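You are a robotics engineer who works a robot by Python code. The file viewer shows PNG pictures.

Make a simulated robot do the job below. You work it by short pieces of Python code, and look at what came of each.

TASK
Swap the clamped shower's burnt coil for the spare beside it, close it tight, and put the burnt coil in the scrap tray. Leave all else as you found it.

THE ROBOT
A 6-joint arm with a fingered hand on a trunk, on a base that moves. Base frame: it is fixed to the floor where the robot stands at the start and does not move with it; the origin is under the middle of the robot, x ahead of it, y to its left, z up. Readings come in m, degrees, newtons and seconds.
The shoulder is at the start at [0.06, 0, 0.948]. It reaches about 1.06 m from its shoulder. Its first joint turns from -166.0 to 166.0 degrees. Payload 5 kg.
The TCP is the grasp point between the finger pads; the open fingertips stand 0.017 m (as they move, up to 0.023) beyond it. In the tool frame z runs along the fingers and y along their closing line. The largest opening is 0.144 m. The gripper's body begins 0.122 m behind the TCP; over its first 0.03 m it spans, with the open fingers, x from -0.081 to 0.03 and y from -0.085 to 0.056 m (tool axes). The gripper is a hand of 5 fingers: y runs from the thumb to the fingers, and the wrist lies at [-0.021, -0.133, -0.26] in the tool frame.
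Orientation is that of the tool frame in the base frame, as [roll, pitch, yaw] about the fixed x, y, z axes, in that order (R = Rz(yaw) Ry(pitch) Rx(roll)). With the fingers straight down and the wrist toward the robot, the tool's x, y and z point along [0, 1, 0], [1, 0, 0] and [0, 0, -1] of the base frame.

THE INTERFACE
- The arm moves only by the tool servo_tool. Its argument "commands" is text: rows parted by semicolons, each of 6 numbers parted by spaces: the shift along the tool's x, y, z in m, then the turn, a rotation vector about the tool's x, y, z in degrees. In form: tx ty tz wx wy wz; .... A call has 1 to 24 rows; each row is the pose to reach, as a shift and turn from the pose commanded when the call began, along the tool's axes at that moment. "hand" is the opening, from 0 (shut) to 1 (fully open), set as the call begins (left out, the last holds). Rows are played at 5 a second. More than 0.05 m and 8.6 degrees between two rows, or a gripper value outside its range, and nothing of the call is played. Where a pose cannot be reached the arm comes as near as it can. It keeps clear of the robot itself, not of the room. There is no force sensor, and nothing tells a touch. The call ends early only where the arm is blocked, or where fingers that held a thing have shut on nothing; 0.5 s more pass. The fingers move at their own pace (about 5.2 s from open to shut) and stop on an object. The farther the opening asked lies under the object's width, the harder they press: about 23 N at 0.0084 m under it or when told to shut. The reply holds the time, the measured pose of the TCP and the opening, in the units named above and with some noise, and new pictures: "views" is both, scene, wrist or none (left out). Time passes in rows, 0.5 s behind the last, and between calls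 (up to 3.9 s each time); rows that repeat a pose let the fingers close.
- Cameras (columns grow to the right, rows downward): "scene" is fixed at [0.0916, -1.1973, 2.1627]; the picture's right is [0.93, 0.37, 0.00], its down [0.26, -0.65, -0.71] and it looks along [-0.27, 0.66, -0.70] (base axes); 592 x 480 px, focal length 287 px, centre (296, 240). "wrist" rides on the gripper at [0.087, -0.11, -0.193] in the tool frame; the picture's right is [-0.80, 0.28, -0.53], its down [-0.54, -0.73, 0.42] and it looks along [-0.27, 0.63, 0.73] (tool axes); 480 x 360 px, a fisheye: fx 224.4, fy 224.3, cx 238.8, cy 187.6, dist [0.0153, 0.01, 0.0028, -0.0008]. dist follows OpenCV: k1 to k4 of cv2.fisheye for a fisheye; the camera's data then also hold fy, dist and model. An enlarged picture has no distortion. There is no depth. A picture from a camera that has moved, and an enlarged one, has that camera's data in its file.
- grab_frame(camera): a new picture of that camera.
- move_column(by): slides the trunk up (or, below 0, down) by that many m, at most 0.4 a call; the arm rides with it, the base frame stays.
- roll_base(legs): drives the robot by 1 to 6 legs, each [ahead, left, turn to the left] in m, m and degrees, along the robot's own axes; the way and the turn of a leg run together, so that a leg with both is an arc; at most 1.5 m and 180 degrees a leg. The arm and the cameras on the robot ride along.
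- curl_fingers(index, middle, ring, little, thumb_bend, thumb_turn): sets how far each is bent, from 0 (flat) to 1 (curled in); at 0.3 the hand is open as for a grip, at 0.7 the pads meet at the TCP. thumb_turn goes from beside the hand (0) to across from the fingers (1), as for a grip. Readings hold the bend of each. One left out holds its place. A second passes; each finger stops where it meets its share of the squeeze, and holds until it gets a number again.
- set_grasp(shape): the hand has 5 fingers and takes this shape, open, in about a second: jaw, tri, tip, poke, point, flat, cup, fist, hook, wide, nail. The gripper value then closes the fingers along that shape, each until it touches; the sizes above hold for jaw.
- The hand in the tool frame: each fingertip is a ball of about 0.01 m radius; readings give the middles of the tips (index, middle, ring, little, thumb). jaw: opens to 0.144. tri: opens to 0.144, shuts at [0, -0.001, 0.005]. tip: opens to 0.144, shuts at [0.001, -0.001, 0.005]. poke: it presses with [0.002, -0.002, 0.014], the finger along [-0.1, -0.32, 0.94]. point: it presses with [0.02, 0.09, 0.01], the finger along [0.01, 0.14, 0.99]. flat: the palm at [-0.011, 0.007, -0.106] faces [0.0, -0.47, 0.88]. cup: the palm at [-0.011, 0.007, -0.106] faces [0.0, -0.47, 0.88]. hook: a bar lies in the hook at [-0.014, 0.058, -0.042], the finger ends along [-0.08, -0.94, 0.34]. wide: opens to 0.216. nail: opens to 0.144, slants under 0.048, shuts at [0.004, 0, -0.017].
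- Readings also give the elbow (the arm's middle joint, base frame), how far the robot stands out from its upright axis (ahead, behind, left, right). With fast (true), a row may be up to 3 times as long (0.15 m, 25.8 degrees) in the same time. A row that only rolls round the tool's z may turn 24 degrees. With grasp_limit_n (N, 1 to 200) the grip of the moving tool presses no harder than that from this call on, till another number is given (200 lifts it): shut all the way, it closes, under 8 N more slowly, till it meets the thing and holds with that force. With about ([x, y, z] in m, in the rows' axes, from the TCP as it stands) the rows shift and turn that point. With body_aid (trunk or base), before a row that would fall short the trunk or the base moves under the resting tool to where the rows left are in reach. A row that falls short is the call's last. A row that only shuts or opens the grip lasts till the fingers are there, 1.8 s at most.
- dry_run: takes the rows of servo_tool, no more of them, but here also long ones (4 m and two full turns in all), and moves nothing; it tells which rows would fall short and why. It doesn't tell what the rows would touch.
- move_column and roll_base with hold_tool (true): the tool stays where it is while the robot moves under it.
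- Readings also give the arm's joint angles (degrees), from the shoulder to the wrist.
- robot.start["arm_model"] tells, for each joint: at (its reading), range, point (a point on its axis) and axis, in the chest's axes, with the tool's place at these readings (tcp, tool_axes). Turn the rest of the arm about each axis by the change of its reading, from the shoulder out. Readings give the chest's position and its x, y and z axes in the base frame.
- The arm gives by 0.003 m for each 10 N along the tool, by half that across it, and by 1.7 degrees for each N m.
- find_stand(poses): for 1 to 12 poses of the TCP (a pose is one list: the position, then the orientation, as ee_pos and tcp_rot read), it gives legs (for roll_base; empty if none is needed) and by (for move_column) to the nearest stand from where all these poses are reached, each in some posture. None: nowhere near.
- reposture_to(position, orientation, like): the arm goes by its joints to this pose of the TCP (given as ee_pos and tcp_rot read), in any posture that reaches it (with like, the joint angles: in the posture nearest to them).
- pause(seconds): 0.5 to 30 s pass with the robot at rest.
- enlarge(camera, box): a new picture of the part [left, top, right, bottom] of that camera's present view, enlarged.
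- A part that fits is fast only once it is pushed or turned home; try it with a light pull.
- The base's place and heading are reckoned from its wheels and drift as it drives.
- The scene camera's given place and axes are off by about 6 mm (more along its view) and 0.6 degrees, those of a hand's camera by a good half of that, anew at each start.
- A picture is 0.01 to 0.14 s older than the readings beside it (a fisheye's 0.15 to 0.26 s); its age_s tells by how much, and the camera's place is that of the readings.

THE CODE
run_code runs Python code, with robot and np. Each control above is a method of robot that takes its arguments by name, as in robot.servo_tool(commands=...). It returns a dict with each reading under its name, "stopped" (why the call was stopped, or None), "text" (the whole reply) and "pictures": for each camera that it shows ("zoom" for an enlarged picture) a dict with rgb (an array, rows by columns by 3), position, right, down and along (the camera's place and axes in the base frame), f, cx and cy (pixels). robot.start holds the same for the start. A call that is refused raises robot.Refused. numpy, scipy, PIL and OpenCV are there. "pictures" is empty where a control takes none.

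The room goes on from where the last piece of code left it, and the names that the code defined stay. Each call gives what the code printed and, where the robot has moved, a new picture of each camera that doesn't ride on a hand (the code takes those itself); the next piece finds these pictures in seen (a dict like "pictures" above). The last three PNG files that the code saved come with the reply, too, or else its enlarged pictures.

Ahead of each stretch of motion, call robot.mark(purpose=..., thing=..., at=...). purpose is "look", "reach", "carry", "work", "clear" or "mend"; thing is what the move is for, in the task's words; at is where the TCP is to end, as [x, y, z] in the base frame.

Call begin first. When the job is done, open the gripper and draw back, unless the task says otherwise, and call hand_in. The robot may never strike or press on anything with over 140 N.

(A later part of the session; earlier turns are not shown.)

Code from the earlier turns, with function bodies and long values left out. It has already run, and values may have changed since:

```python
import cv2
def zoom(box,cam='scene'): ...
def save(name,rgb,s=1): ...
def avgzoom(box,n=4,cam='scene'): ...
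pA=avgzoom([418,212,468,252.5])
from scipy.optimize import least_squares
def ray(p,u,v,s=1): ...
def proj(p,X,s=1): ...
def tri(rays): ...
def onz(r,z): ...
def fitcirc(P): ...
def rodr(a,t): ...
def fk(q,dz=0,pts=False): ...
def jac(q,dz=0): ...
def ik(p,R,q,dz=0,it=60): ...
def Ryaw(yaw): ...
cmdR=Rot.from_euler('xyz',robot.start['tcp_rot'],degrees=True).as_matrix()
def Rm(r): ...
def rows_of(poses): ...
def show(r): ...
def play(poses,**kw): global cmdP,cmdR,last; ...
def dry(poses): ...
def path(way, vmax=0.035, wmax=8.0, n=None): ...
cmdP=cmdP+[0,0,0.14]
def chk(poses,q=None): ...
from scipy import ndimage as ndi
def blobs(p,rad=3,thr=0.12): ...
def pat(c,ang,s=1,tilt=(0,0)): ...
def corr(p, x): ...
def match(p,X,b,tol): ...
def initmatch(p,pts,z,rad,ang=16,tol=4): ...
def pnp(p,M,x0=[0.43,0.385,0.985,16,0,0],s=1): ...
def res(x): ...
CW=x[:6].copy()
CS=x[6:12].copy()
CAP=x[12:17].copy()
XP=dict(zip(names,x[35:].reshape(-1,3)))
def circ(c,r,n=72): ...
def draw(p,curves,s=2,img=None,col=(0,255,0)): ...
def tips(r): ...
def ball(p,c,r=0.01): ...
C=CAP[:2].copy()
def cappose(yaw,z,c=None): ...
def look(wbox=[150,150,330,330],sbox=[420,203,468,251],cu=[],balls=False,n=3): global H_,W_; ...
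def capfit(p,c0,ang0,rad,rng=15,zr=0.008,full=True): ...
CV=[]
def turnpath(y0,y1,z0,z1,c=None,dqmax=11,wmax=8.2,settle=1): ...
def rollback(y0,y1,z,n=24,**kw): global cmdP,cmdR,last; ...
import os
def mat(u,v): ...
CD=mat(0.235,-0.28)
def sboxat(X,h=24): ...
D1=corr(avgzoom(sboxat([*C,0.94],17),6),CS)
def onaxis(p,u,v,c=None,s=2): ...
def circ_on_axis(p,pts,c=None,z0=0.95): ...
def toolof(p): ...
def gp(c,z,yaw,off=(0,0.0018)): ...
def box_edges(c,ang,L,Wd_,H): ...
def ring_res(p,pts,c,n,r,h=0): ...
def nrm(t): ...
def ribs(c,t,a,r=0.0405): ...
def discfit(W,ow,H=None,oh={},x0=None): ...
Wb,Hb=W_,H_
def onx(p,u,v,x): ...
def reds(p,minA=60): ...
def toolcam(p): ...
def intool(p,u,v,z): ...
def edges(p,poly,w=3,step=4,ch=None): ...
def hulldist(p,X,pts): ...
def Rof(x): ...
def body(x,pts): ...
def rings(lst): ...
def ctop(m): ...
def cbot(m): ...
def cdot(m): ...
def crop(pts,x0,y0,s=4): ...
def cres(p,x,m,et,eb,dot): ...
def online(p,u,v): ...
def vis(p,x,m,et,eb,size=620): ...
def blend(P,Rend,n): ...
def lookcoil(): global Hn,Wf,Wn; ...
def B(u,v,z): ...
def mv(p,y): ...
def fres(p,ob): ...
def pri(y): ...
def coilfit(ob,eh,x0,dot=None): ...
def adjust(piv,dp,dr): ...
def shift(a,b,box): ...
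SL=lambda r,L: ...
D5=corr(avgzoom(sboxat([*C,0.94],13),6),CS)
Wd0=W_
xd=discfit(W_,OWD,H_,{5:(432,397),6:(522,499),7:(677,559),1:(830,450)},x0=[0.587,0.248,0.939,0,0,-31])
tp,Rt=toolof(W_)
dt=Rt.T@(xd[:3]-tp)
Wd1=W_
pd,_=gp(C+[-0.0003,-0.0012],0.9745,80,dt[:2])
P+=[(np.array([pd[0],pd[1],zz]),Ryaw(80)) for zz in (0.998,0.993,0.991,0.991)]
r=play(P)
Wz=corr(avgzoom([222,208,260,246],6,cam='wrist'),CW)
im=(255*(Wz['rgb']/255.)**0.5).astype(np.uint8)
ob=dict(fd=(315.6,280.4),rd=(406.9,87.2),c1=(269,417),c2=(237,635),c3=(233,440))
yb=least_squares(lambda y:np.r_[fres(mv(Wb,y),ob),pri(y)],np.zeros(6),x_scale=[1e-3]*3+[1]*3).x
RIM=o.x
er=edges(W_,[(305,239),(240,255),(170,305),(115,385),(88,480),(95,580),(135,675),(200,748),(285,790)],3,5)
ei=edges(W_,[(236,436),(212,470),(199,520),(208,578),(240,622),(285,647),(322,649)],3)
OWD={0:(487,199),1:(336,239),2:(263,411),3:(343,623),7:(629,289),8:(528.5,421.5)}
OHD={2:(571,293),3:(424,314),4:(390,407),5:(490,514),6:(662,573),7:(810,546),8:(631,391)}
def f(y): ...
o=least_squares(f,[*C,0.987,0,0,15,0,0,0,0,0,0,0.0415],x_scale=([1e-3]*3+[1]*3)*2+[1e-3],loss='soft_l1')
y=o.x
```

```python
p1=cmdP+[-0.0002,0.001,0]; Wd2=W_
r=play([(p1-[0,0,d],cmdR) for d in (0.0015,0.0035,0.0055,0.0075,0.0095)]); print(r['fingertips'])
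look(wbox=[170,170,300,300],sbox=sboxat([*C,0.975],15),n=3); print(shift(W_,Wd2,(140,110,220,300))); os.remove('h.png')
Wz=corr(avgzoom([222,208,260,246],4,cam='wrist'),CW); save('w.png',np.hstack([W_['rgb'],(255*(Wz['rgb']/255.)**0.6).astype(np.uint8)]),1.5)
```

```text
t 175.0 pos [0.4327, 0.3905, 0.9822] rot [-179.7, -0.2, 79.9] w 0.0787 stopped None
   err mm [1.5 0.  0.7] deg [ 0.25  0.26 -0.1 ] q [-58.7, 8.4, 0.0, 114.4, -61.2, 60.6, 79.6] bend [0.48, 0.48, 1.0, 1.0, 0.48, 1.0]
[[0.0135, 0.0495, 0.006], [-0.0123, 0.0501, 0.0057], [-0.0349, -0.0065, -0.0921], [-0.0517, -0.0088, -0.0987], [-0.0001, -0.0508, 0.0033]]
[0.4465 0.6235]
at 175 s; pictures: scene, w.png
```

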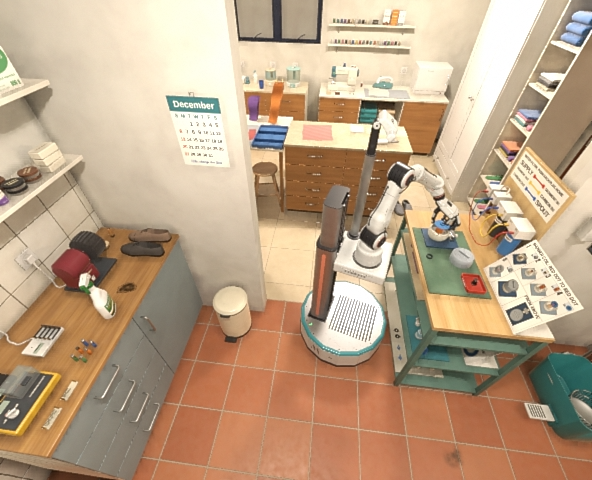

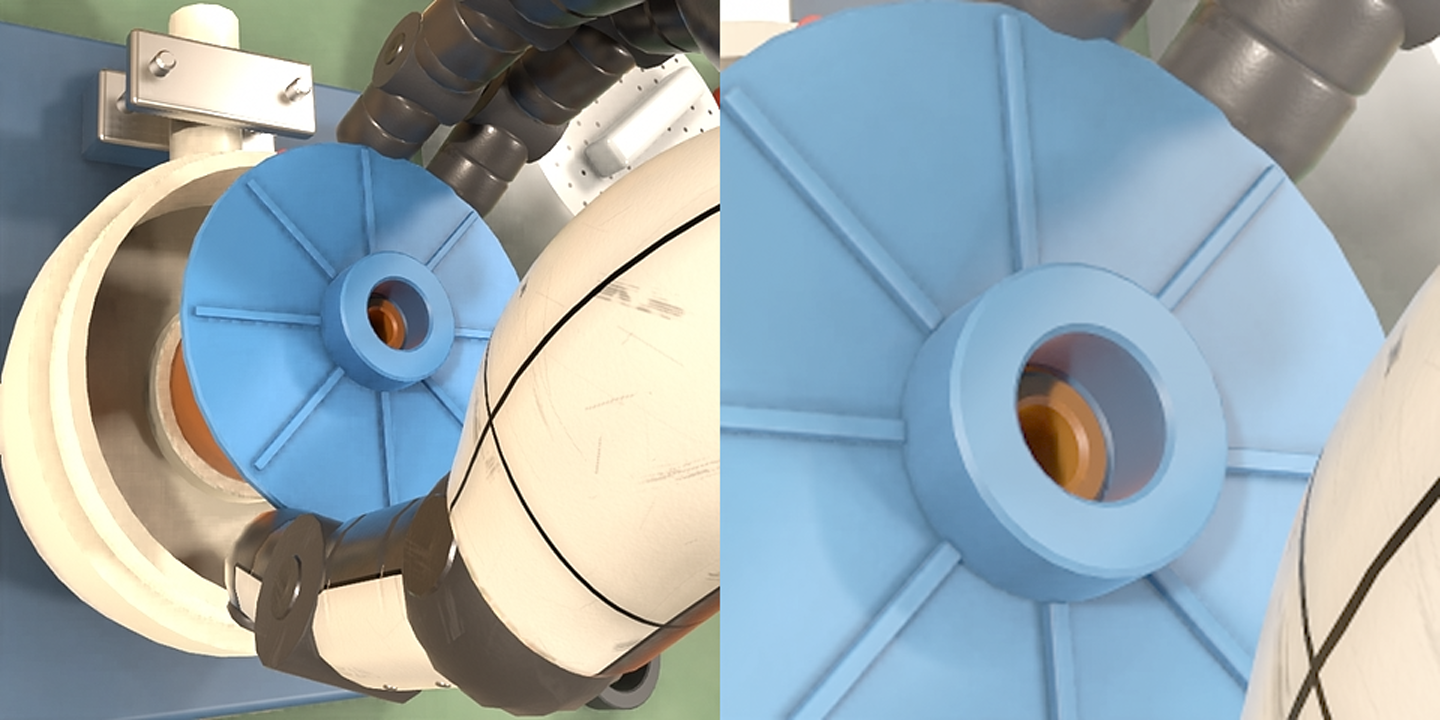

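```python
p1=p1+[-0.0003,0,0]
r=play([(p1-[0,0,d],cmdR) for d in (0.012,0.0145,0.0165,0.0178)]); print(r['fingertips'])
robot.mark(purpose='clear',thing='blue disc',at=list(cmdP+[0,0,0.04]))
r=play([(cmdP,cmdR)],hand=0.75); print(r['fingertips'])
look(wbox=[170,170,300,300],sbox=sboxat([*C,0.975],15),n=3); save('w.png',W_['rgb'],1.5); save('h.png',H_['rgb'],1.5)
```

```text
t 176.3 pos [0.4316, 0.3908, 0.9728] rot [-179.6, -0.1, 79.8] w 0.078 stopped None
   err mm [ 0.7  0.3 -0.4] deg [ 0.17  0.38 -0.2 ] q [-58.7, 9.0, 0.0, 114.9, -61.6, 59.6, 81.0] bend [0.48, 0.49, 1.0, 1.0, 0.48, 1.0]
[[0.0135, 0.0495, 0.006], [-0.0133, 0.0494, 0.0051], [-0.0365, -0.008, -0.0885], [-0.0513, -0.0101, -0.0968], [-0.0001, -0.0508, 0.0033]]
t 178.0 pos [0.4319, 0.3907, 0.973] rot [-179.7, -0.1, 80.0] w 0.108 stopped None
   err mm [ 1.   0.2 -0.2] deg [0.15 0.28 0.  ] q [-58.7, 9.0, 0.0, 114.9, -61.6, 59.6, 81.0] bend [0.4, 0.4, 0.95, 0.98, 0.4, 0.99]
[[0.0121, 0.0643, 0.0062], [-0.0114, 0.0641, 0.0049], [-0.0345, -0.0097, -0.079], [-0.0521, -0.0101, -0.0907], [0.0002, -0.0651, 0.0043]]
at 178 s; pictures: scene, w.png, h.png
```

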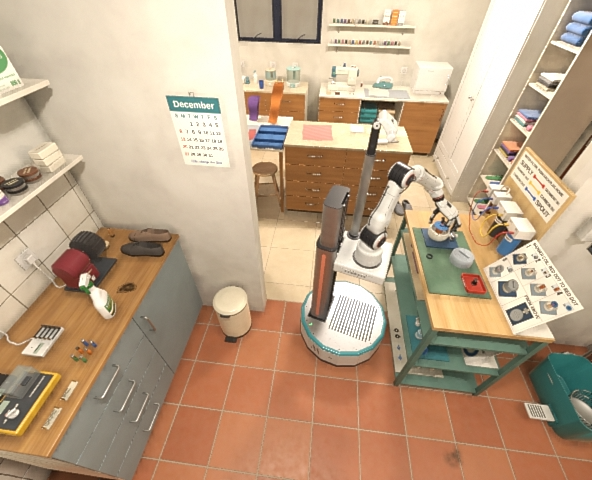

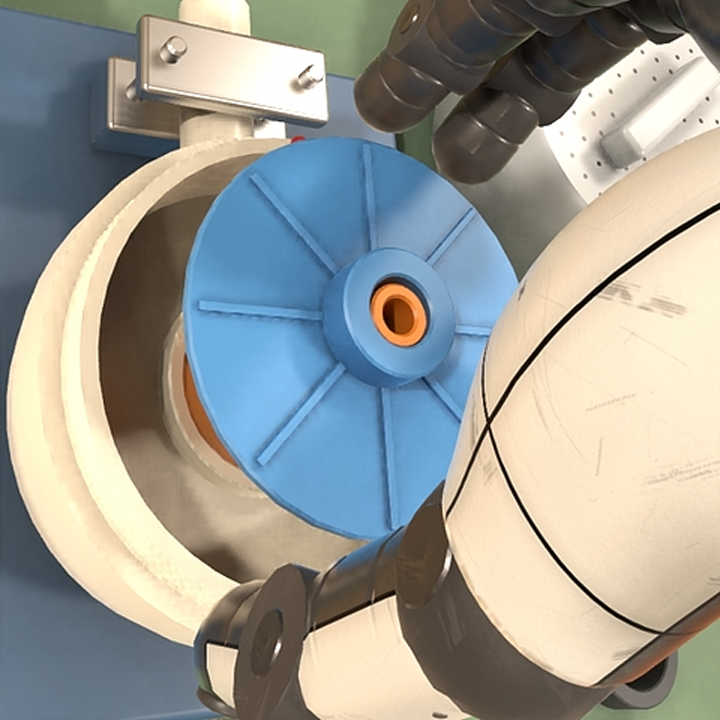

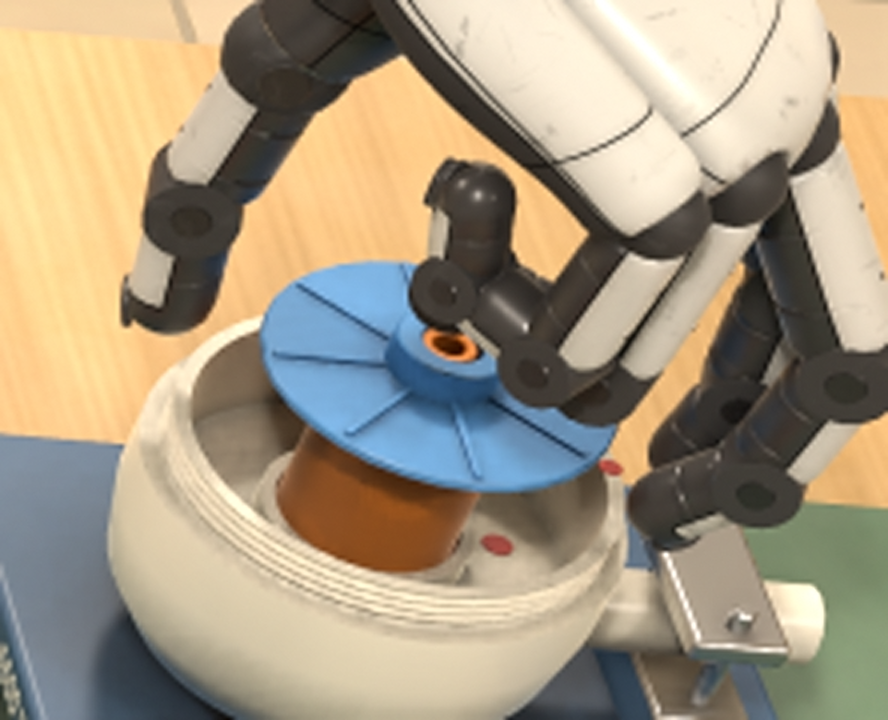

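```python
r=play([(cmdP+[0,0,d],cmdR) for d in (0.008,0.025,0.042,0.052)],hand=1.0,grasp_limit_n=200)
YC=75; CAPD=np.array([0.5840,0.2488,0.9056]); pg,_=cappose(YC,0.8955,CAPD[:2])
robot.mark(purpose='reach',thing='shower cap',at=list(pg))
r=robot.set_grasp(shape='jaw'); last=r; show(r)
P=path([(*cmdP,80),(0.53,0.305,1.01,77),(pg[0]-0.006,pg[1]+0.005,0.975,YC),(pg[0],pg[1],0.94,YC)],vmax=0.03)
P+=P[-1:]; q=chk(P); chk([(pg,Ryaw(YC))],q); r=play(P); print(r['fingertips'])
look(sbox=sboxat([*CD,0.92]))
xx,_=capfit(W_,CAPD,52.8,2,3,0.003); tp,Rt=toolof(W_); print(tp,'cap in tool',Rt.T@(xx[:3]-tp))
D6=corr(avgzoom(sboxat([*C,0.94],17),6),CS); print('disc shift',shift(D6,D1,(215,125,425,262)))
save('d.png',np.hstack([D6['rgb'][100:360,160:450],D1['rgb'][100:360,160:450]]),2); save('w.png',W_['rgb'],1.5); save('h.png',H_['rgb'],1.5)
```

```text
t 179.3 pos [0.4298, 0.3889, 1.0268] rot [-179.7, -0.1, 80.0] w 0.1372 stopped None
   err mm [-1.1 -1.6  1.6] deg [0.15 0.28 0.  ] q [-58.7, 5.3, 0.0, 111.4, -59.9, 65.9, 72.8] bend [0.3, 0.3, 0.95, 0.96, 0.32, 0.97]
t 180.2 pos [0.4299, 0.3888, 1.0266] rot [-179.7, -0.2, 79.9] w 0.139 stopped None
   err mm [-1.  -1.7  1.4] deg [ 0.25  0.26 -0.1 ] q [-58.6, 5.3, 0.0, 111.5, -59.9, 65.8, 72.8] bend [0.3, 0.3, 0.34, 0.42, 0.32, 0.97]
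n 11 err 0.0 minsv 0.082 maxdq 3.9 q [-35.  15.   0. 113. -61.  43.  75.]
n 1 err 0.0 minsv 0.074 maxdq 9.1 q [-35.  19.   0. 114. -66.  39.  84.]
t 182.8 pos [0.5865, 0.2549, 0.9381] rot [-179.8, 0.0, 75.1] w 0.139 stopped None
   err mm [ 0.4 -1.6 -1.9] deg [0.05 0.19 0.1 ] q [-34.3, 14.6, 0.0, 113.1, -60.2, 43.0, 74.5] bend [0.3, 0.3, 0.3, 0.3, 0.32, 0.97]
[[0.0092, 0.0818, 0.005], [-0.0147, 0.0821, 0.0055], [-0.0387, 0.0833, -0.0002], [-0.0612, 0.0808, -0.0268], [-0.0006, -0.0827, 0.0029]]
capfit [ 0.5846  0.2487  0.9057 52.6746  0.013  -0.0558] n 65 rms 0.09
[0.5868 0.2544 0.9399] cap in tool [-0.006  -0.0005  0.0342]
disc shift [1.1884 0.0101]
at 183 s; pictures: scene, d.png, w.png, h.png
```

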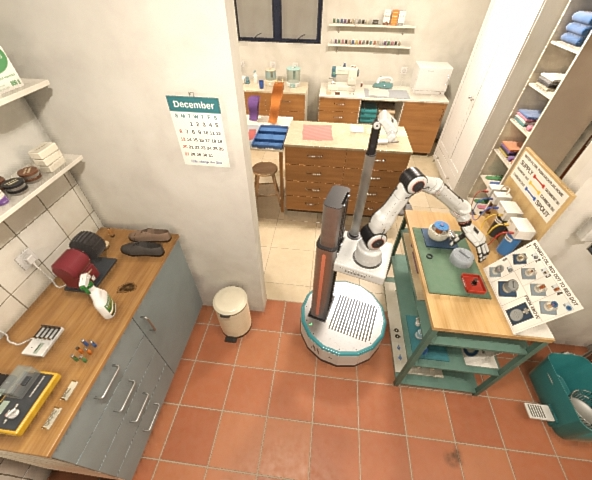

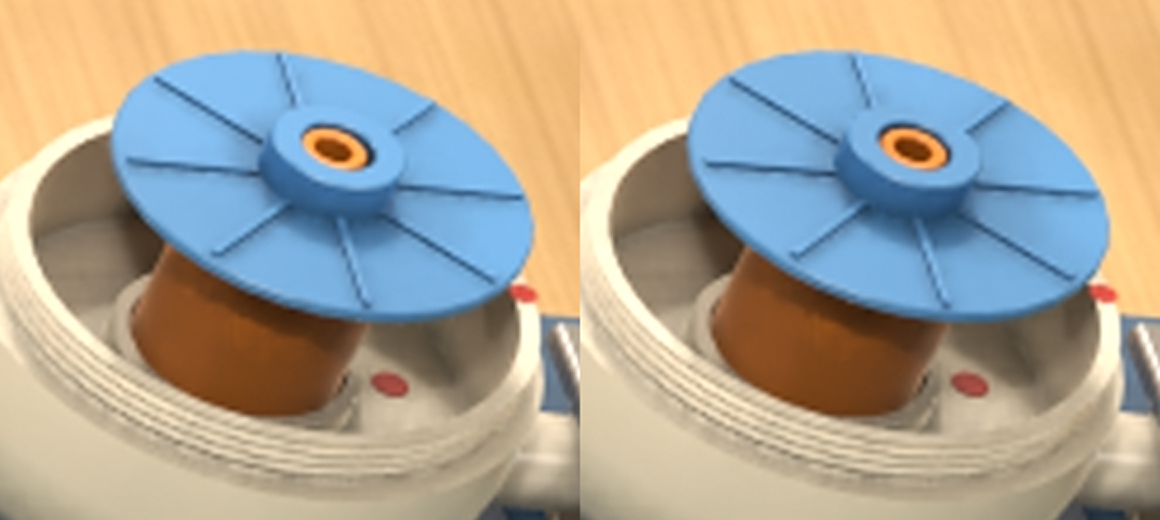

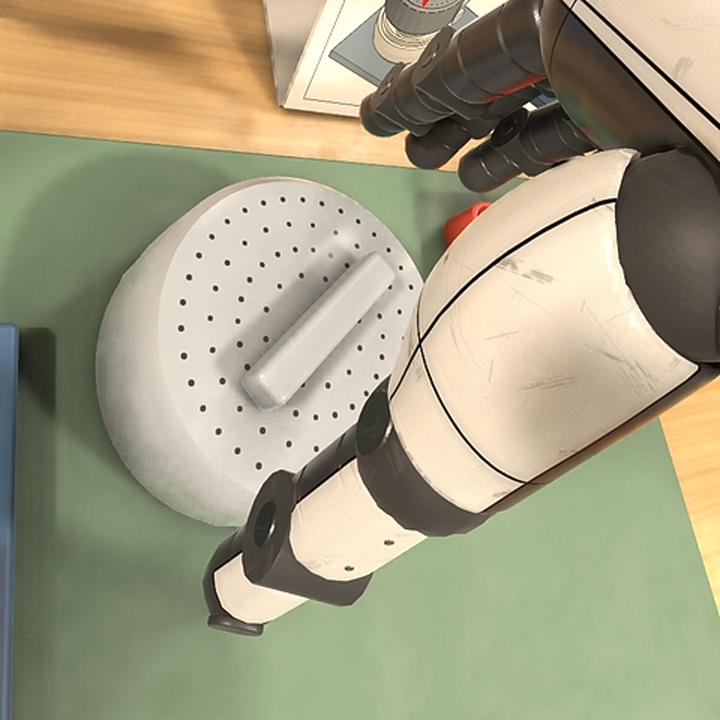

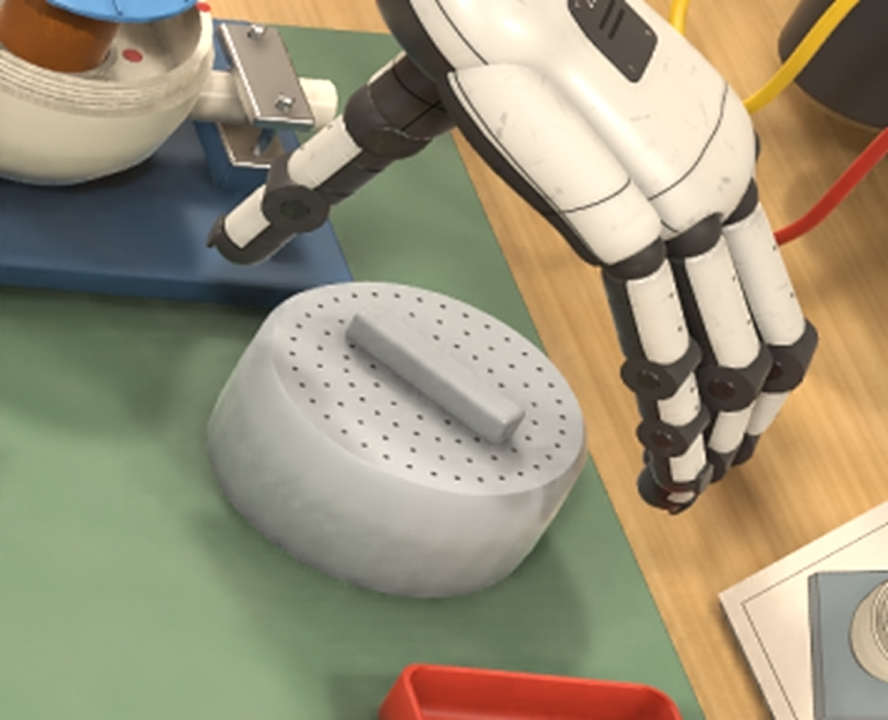

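```python
for p,M,r_ in CV:
    idx,uv=M; 
    best=min((pnp(p,M,[*CAP[:3],a,0,0],CAP[4]) for a in range(0,360,60)),key=lambda t:t[1]); tp,Rt=toolof(p); print(Rt.T@(best[0][:3]-tp),end=' ')
print()
pt=pg+cmdR@np.array([0.0005,-0.0005,0])
r=play([(np.array([pt[0],pt[1],zz]),cmdR) for zz in (0.932,0.917,0.904,0.897,0.895)])
r=play([(cmdP,cmdR)]*4,hand=0.65); print(r['fingertips'])
assert 0.105<r['gripper_width']<0.125
robot.mark(purpose='carry',thing='shower cap',at=list(cappose(75,0.983)[0]))
r=play([(cmdP+[0,0,d],cmdR) for d in (0.003,0.009,0.017,0.022)]); print(r['fingertips'])
look(sbox=sboxat([*CD,0.92])); save('w.png',W_['rgb'],1.5); save('h.png',H_['rgb'],1.5)
xx,_=capfit(W_,CAPD+[0,0,0.022],52.8,2,6,0.003); tp,Rt=toolof(W_); print(tp,'cap in tool',Rt.T@(xx[:3]-tp))
```

```text
[-0.0082  0.0014 -0.0114] [-0.0085  0.001  -0.0112] [-0.0087  0.001  -0.0108] [-0.0085  0.0016 -0.0107] [-0.0088  0.0026 -0.0102] [-0.0092  0.0021 -0.0103] [-0.009   0.002  -0.0103] [-0.009   0.0022 -0.0103] [-0.0092  0.0003 -0.011 ] 
t 184.1 pos [0.5846, 0.2563, 0.8943] rot [-179.8, 0.1, 75.1] w 0.139 stopped None
   err mm [-1.1 -0.8 -0.7] deg [-0.05  0.22  0.1 ] q [-34.6, 18.7, 0.0, 114.9, -65.8, 38.9, 83.9] bend [0.3, 0.3, 0.3, 0.3, 0.32, 0.97]
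t 185.7 pos [0.5847, 0.2562, 0.8943] rot [-179.9, 0.1, 75.1] w 0.1134 stopped None
   err mm [-1.  -0.9 -0.7] deg [-0.07  0.12  0.1 ] q [-34.5, 18.7, 0.0, 114.9, -65.8, 38.9, 83.9] bend [0.37, 0.36, 0.4, 0.4, 0.41, 0.99]
[[0.0094, 0.0696, 0.0056], [-0.0158, 0.0715, 0.0048], [-0.0388, 0.064, 0.0011], [-0.0612, 0.0674, -0.0204], [-0.0003, -0.0637, 0.0041]]
t 186.8 pos [0.5855, 0.2563, 0.9167] rot [-179.9, 0.0, 75.1] w 0.1127 stopped None
   err mm [-0.2 -0.8 -0.3] deg [0.03 0.1  0.1 ] q [-34.6, 16.6, 0.0, 114.1, -63.0, 40.9, 79.4] bend [0.37, 0.36, 0.4, 0.4, 0.41, 0.99]
[[0.0094, 0.0696, 0.0056], [-0.0158, 0.0715, 0.0048], [-0.0394, 0.065, 0.0002], [-0.0612, 0.0674, -0.0204], [0.001, -0.0647, 0.0041]]
capfit [ 0.5887  0.2464  0.9277 52.6376  0.3121  0.0195] n 50 rms 0.09
[0.5866 0.2545 0.9167] cap in tool [-0.0073  0.0042 -0.011 ]
at 187 s; pictures: scene, w.png, h.png
```

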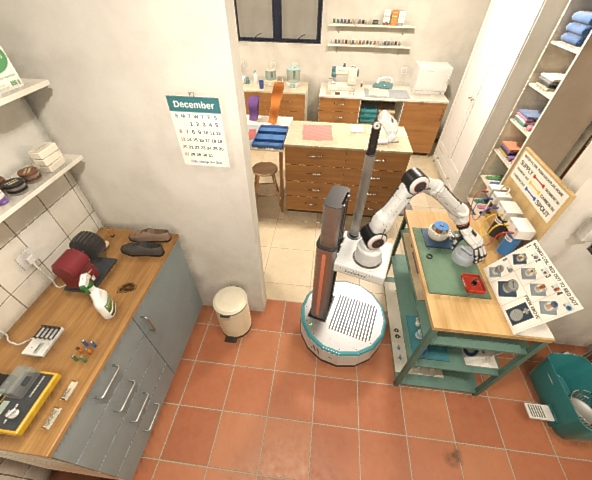

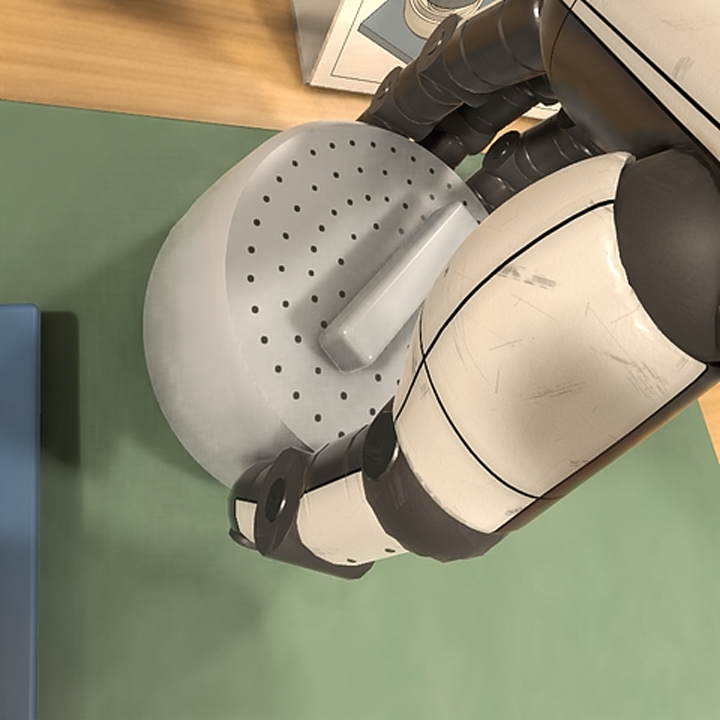

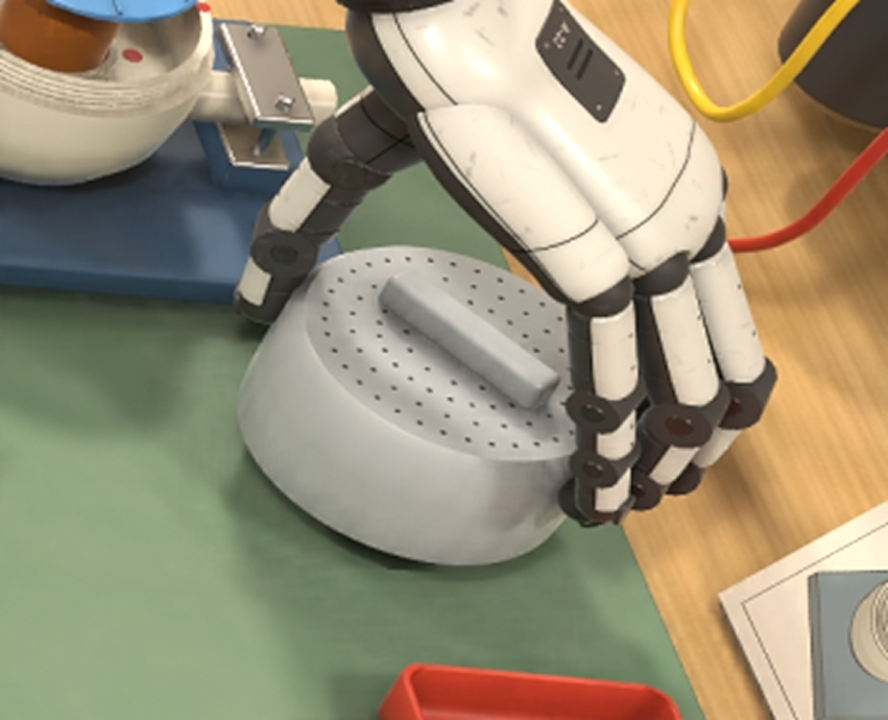

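```python
OFF=np.array([-0.0073,0.0042,0]); CC=C+[0,-0.0008]
pd,_=cappose(75,0.994,CC)
mid=cmdP+(pd-cmdP)*0.12; mid[2]=0.995; m2=cmdP+(pd-cmdP)*0.5; m2[2]=1.048; m3=cmdP+(pd-cmdP)*0.9; m3[2]=1.05
P=path([(*cmdP,75),(*mid,75),(*m2,75),(*m3,75),(pd[0],pd[1],1.037,75)],vmax=0.024)+[cappose(75,zz,CC) for zz in (1.029,1.018,1.007,0.999,0.995,0.995)]
chk(P); print([(round(np.linalg.norm((p+R@OFF)[:2]-C),3),round(p[2]-0.048,3)) for p,R in P]); r=play(P); print(r['fingertips'])
look(); 
xx,_=capfit(W_,[*C,1.006],52.8,2,6,0.003); tp,Rt=toolof(W_); print(tp,'cap in tool',Rt.T@(xx[:3]-tp))
xs,Ms=capfit(H_,[*C,1.006],52.8,2,6,0.003,False); print(pnp(H_,Ms,[*C,1.006,52.8,0,0],CAP[4]))
```

```text
n 20 err 0.0 minsv 0.081 maxdq 3.8 q [-60.  10.   0. 110. -62.  67.  80.]
[(np.float64(0.209), np.float64(0.881)), (np.float64(0.204), np.float64(0.903)), (np.float64(0.197), np.float64(0.924)), (np.float64(0.187), np.float64(0.944)), (np.float64(0.173), np.float64(0.962)), (np.float64(0.157), np.float64(0.977)), (np.float64(0.138), np.float64(0.989)), (np.float64(0.118), np.float64(0.998)), (np.float64(0.096), np.float64(1.0)), (np.float64(0.073), np.float64(1.001)), (np.float64(0.051), np.float64(1.002)), (np.float64(0.029), np.float64(1.002)), (np.float64(0.008), np.float64(0.996)), (np.float64(0.001), np.float64(0.989)), (np.float64(0.001), np.float64(0.981)), (np.float64(0.001), np.float64(0.97)), (np.float64(0.001), np.float64(0.959)), (np.float64(0.001), np.float64(0.951)), (np.float64(0.001), np.float64(0.947)), (np.float64(0.001), np.float64(0.947))]
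t 190.9 pos [0.43, 0.3957, 0.9962] rot [-179.8, 0.1, 75.1] w 0.1142 stopped None
   err mm [-0.  -1.7  1.2] deg [-0.05  0.22  0.1 ] q [-60.0, 9.6, 0.0, 110.8, -61.9, 67.4, 80.0] bend [0.37, 0.36, 0.4, 0.4, 0.41, 0.99]
[[0.0078, 0.0693, 0.0064], [-0.0151, 0.0709, 0.0053], [-0.0392, 0.0653, -0.0001], [-0.0612, 0.0674, -0.0204], [-0.0001, -0.0644, 0.004]]
capfit [ 0.4333  0.387   1.0067 53.2851  0.1624  0.0523] n 51 rms 0.15
[0.4311 0.3954 0.9958] cap in tool [-0.0076  0.0042 -0.0109]
capfit [ 0.4319  1.0051 52.9956] n 62 rms 0.14
(array([ 0.4313,  0.3873,  1.007 , 52.9844, -0.1353,  0.0486]), np.float64(0.11836912863854786))
at 191 s; pictures: scene, w.png, h.png
```

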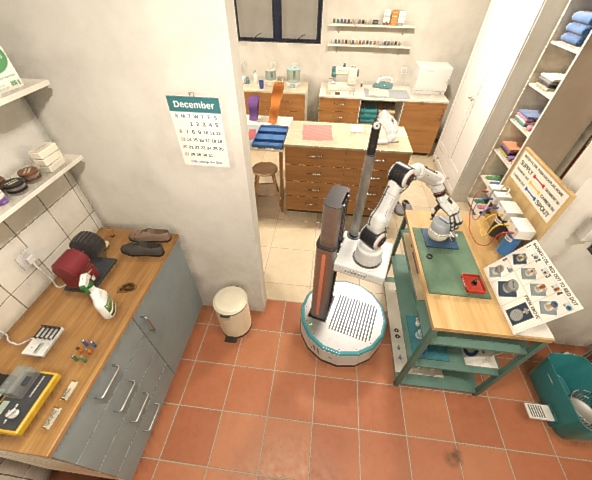

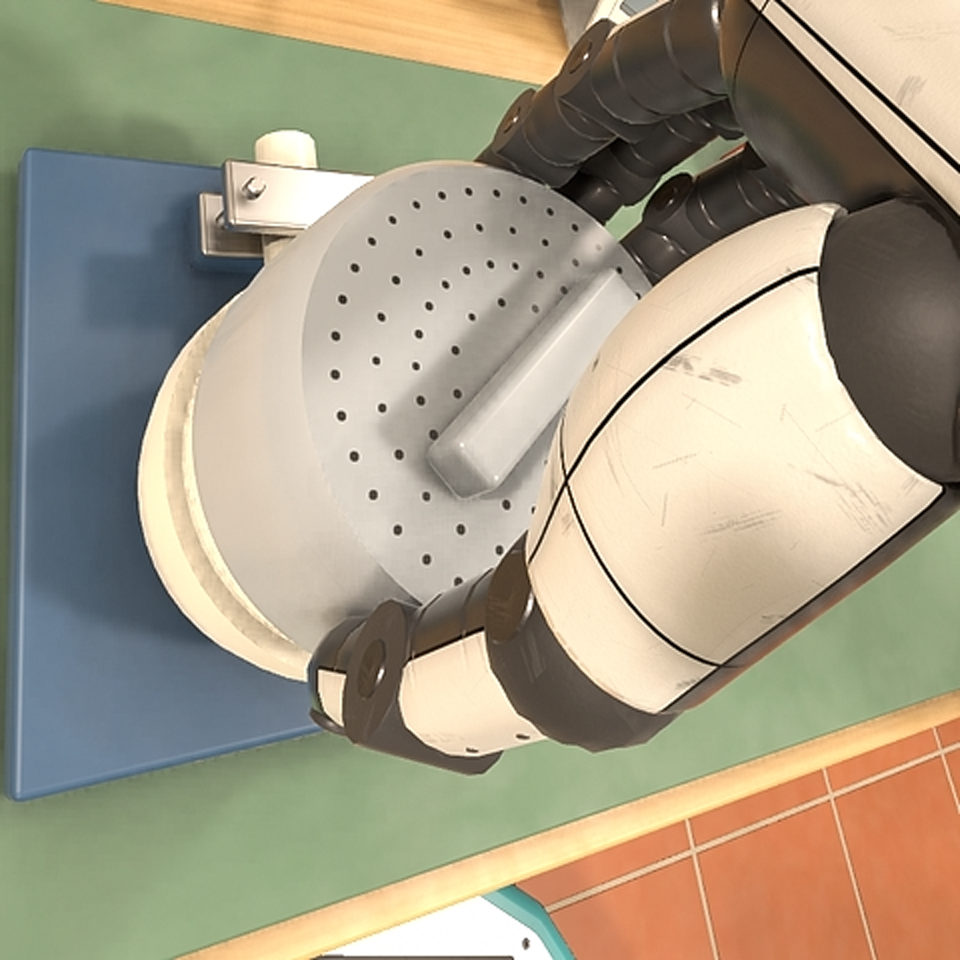

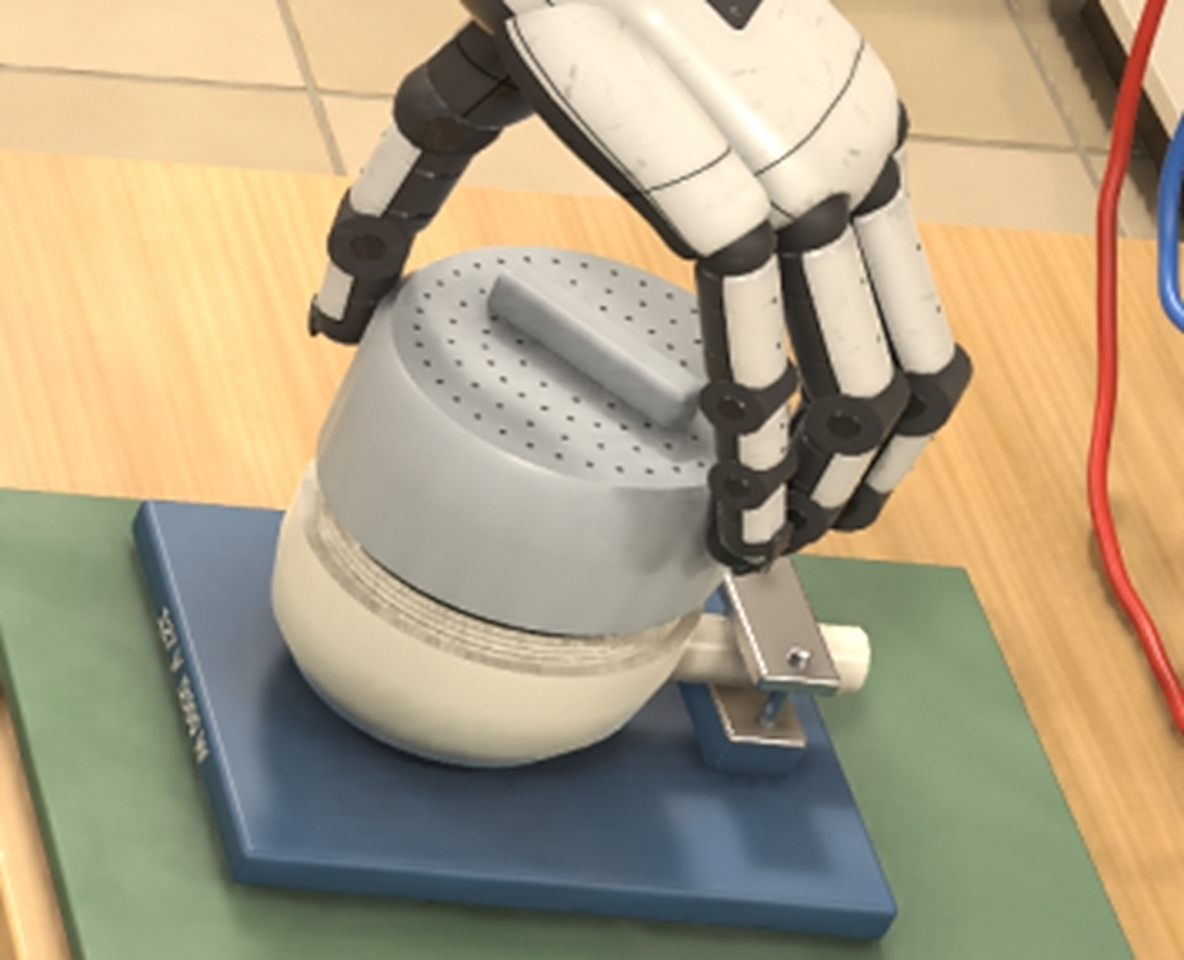

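```python
pr,Mr,_=CV[5]
yr=least_squares(lambda y:np.r_[((proj(mv(pr,y),pat([*C,0.9913],126.2,CAP[4])[Mr[0]])-Mr[1])/0.3).ravel(),pri(y)],np.zeros(6),x_scale=[1e-3]*3+[1]*3,loss='soft_l1').x
def track(a,b,uv,guess,h=9):
    u,v=int(uv[0]/2),int(uv[1]/2); hx=min(h,u-7); A=b['rgb'].astype(float); Bm=a['rgb'].astype(float); yy,xx=np.mgrid[v-h:v+h+1,u-hx:u+h+1]
    def f(s):
        o=[]
        for c in (0,2):
            q=ndi.map_coordinates(ndi.gaussian_filter(A[...,c],1),[yy+s[1],xx+s[0]],order=1,mode='nearest'); w=ndi.gaussian_filter(Bm[...,c],1)[yy,xx]; o.append(((q-q.mean())/q.std()-(w-w.mean())/w.std()).ravel())
        return np.concatenate(o)
    return np.array(uv)+2*least_squares(f,(np.array(guess)-uv)/2.).x
FT=[((28,139),(26,150),0.8644),((38,822),(17,797),0.8644),((271,174),(256,185),0.9148)]
XF=[onz(ray(mv(pr,yr),*a,2),z_) for a,b,z_ in FT]; UF=[track(pr,W_,a,b) for a,b,z_ in FT]; print(XF,UF)
_,Mw=capfit(W_,[*C,1.006],52.8,2,6,0.003)
def f(y):
    w=mv(W_,y[6:]); X=pat(y[:3],y[3],CAP[4],y[4:6])
    return np.r_[((proj(w,X[Mw[0]])-Mw[1])/0.5).ravel(),((proj(H_,X[Ms[0]])-Ms[1])/0.5).ravel(),(proj(w,np.array(XF),2)-np.array(UF)).ravel()/0.7,pri(y[6:])]
y=least_squares(f,[*C,1.006,53,0,0,0,0,0,0,0,0],x_scale=([1e-3]*3+[1]*3)*2,loss='soft_l1').x; print(y,'off mm',(y[:2]-C)*1000)
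```

```text
[array([0.5244, 0.5076, 0.8644]), array([0.337 , 0.4475, 0.8644]), array([0.5131, 0.4394, 0.9148])] [array([ 25.7875, 149.5821]), array([ 18.434 , 796.1886]), array([254.6984, 186.0915])]
capfit [ 0.4333  0.387   1.0067 53.2851  0.1624  0.0523] n 51 rms 0.15
[ 0.4319  0.39    1.0051 53.1282  0.0024  0.1469 -0.0017  0.0033 -0.0013  0.1015  0.1102 -0.0609] off mm [-0.3029 -0.0322]
at 191 s; pictures: none, as the robot has not moved
```

```python
pA2=avgzoom([418,212,468,252.5])
for nm,bx in dict(NL=(25,175,70,225),NR=(85,380,130,430),FR=(455,410,505,460),mat=(500,215,550,260)).items(): print(nm,shift(pA2,pA,bx))
print(proj(W_,[XP['plFL'],XP['plNL']],2),proj(mv(W_,y[6:]),[XP['plFL'],XP['plNL']],2),yr)
print(proj(H_,[XP['plNL'],XP['plNR'],XP['plFR']],2))
print(W_['f'],W_['cx'],W_['cy'])
```

```text
NL [0.0441 0.0035]
NR [-0.0799 -0.0039]
FR [ 0.0305 -0.0309]
mat [-0.2004 -0.2672]
[[ 23.9112 146.1443]
 [ 10.7388 798.6937]] [[ 36.2604 143.9132]
 [ 27.4134 792.0666]] [-0.      0.0016 -0.0016 -0.0883 -0.0245 -0.4132]
[[148.2312 501.944 ]
 [248.8044 852.6295]
 [894.0171 908.2488]]
489.9 236.2 93.4
at 191 s; pictures: 672_zoom.png, 673_zoom.png, 674_zoom.png
```

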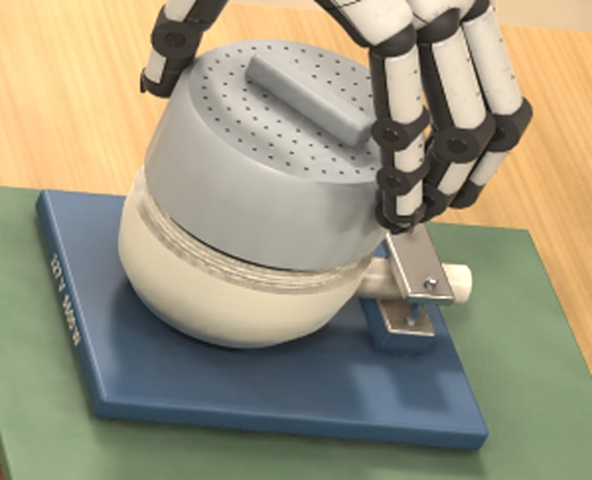

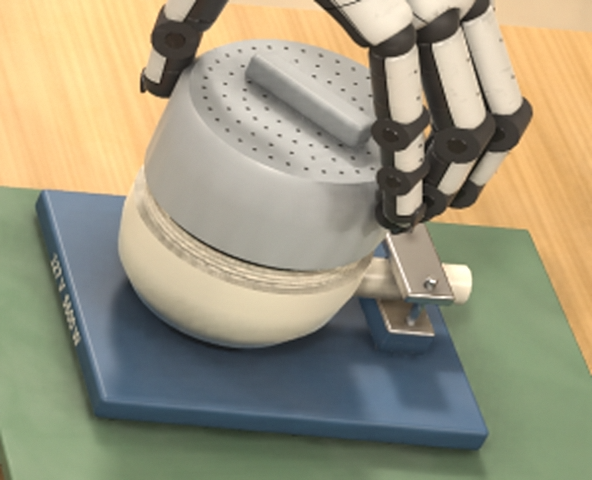

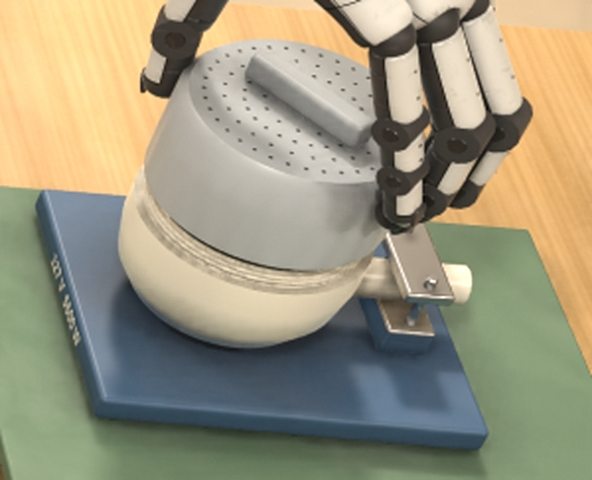

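```python
e0=edges(pr,[(205,345),(175,405),(158,480),(163,545),(195,610),(245,657),(290,680)],3,4); e1=edges(W_,[(205,325),(165,380),(141,450),(140,515),(165,580),(210,635),(270,670)],3,4)
o=least_squares(lambda a:hulldist(mv(pr,yr),circ([*C,a[1]],a[0]),e0),[0.065,0.915],x_scale=1e-3); print(o.x,np.std(o.fun)); BO=o.x
def f(y):
    w=mv(W_,y[6:]); X=pat(y[:3],y[3],CAP[4],y[4:6])
    return np.r_[((proj(w,X[Mw[0]])-Mw[1])/0.5).ravel(),((proj(H_,X[Ms[0]])-Ms[1])/0.5).ravel(),hulldist(w,circ([*C,BO[1]],BO[0]),e1)/0.5,pri(y[6:])]
y2=least_squares(f,y,x_scale=([1e-3]*3+[1]*3)*2,loss='soft_l1').x; print(y2,'off mm',(y2[:2]-C)*1000)
off=(y[:2]+y2[:2])/2-C; assert np.linalg.norm(off)<0.002
CC=CC-off
r=play([cappose(75,zz,CC) for zz in (0.993,0.990,0.987,0.984,0.982,0.982)])
def capnow(z0,a0,rng=6,pic=True):
    look(); xw,_=capfit(W_,[*C,z0],a0,2,rng,0.005); tp,Rt=toolof(W_); print('  cap in tool',Rt.T@(xw[:3]-tp))
    xs,Ms=capfit(H_,[*C,z0],xw[3],2,1.5,0.005,False)
    if len(Ms[0])>25: print('  tilt',pnp(H_,Ms,[*C,z0,xs[2],0,0],CAP[4]))
    os.remove('w.png'); save('h.png',np.hstack([H_['rgb'][100:420,100:460],W_['rgb'][60:380,40:360]]),2); return xs
capnow(0.995,53);
```

```text
[0.0587 0.8969] 0.6287793577087701
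[ 0.4316  0.3888  1.0059 53.0029 -0.0781  0.0331 -0.0014  0.0015 -0.001  -0.1785 -0.1457 -0.2241] off mm [-0.5315 -1.2298]
t 192.2 pos [0.4319, 0.3977, 0.9837] rot [-179.9, 0.0, 75.1] w 0.1147 stopped None
   err mm [ 1.5 -0.3  1.7] deg [0.03 0.1  0.1 ] q [-60.0, 10.7, 0.0, 111.3, -62.1, 65.9, 81.9] bend [0.37, 0.36, 0.4, 0.4, 0.4, 0.99]
capfit [ 0.433   0.3887  0.9939 53.1984 -0.2041  0.0032] n 51 rms 0.21
  cap in tool [-0.0076  0.0041 -0.0106]
capfit [ 0.4322  0.9935 53.0453] n 63 rms 0.13
  tilt (array([ 0.4319,  0.3886,  0.9945, 53.0405, -0.049 ,  0.014 ]), np.float64(0.12358637871575953))
at 192 s; pictures: scene, h.png
```

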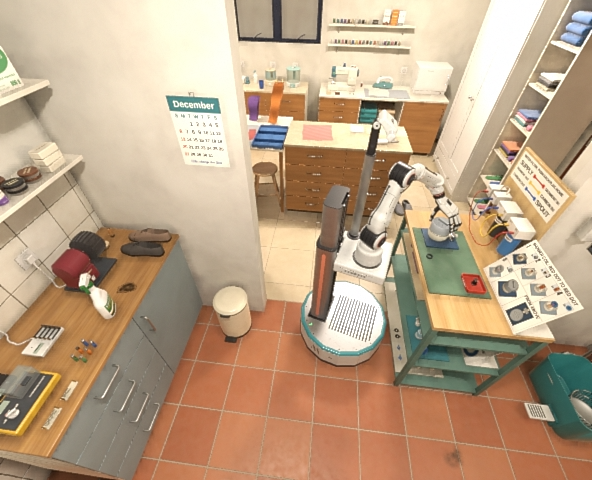

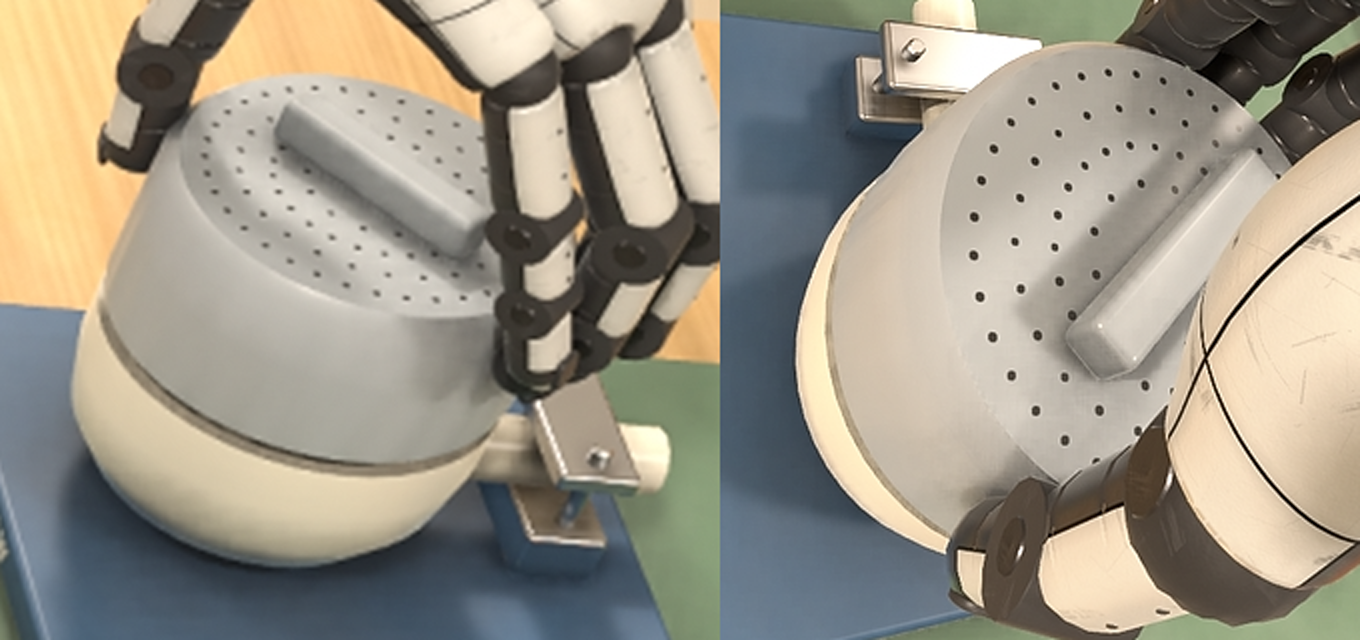

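```python
robot.mark(purpose='work',thing='shower cap',at=list(cappose(-74,0.9805)[0]))
P=turnpath(75,-74,0.9817,0.9805); chk(P); r=play(P); print(r['fingertips'])
xs=capnow(0.9925,53-149)
```

```text
n 21 err 0.0 minsv 0.052 maxdq 8.7 q [-41.  42.   0.  65. -35. 135. 155.]
t 196.5 pos [0.4389, 0.385, 0.9805] rot [-180.0, -0.1, -73.9] w 0.1135 stopped None
   err mm [0.7 0.8 0. ] deg [-0.1  -0.03  0.1 ] q [-41.4, 41.3, 0.0, 66.1, -34.9, 135.0, 154.8] bend [0.37, 0.36, 0.4, 0.4, 0.41, 0.98]
[[0.0084, 0.0699, 0.0066], [-0.0145, 0.0715, 0.0048], [-0.0392, 0.0653, -0.0001], [-0.0612, 0.0674, -0.0204], [0.0005, -0.0642, 0.0038]]
capfit [  0.4315   0.3919   0.9923 -96.1469   0.43     0.0506] n 48 rms 0.29
  cap in tool [-0.007   0.0047 -0.011 ]
capfit [  0.4322   0.9922 -96.3035] n 63 rms 0.13
  tilt (array([  0.432 ,   0.3888,   0.9931, -96.3012,  -0.0623,   0.035 ]), np.float64(0.12581170788901108))
at 197 s; pictures: scene, h.png
```

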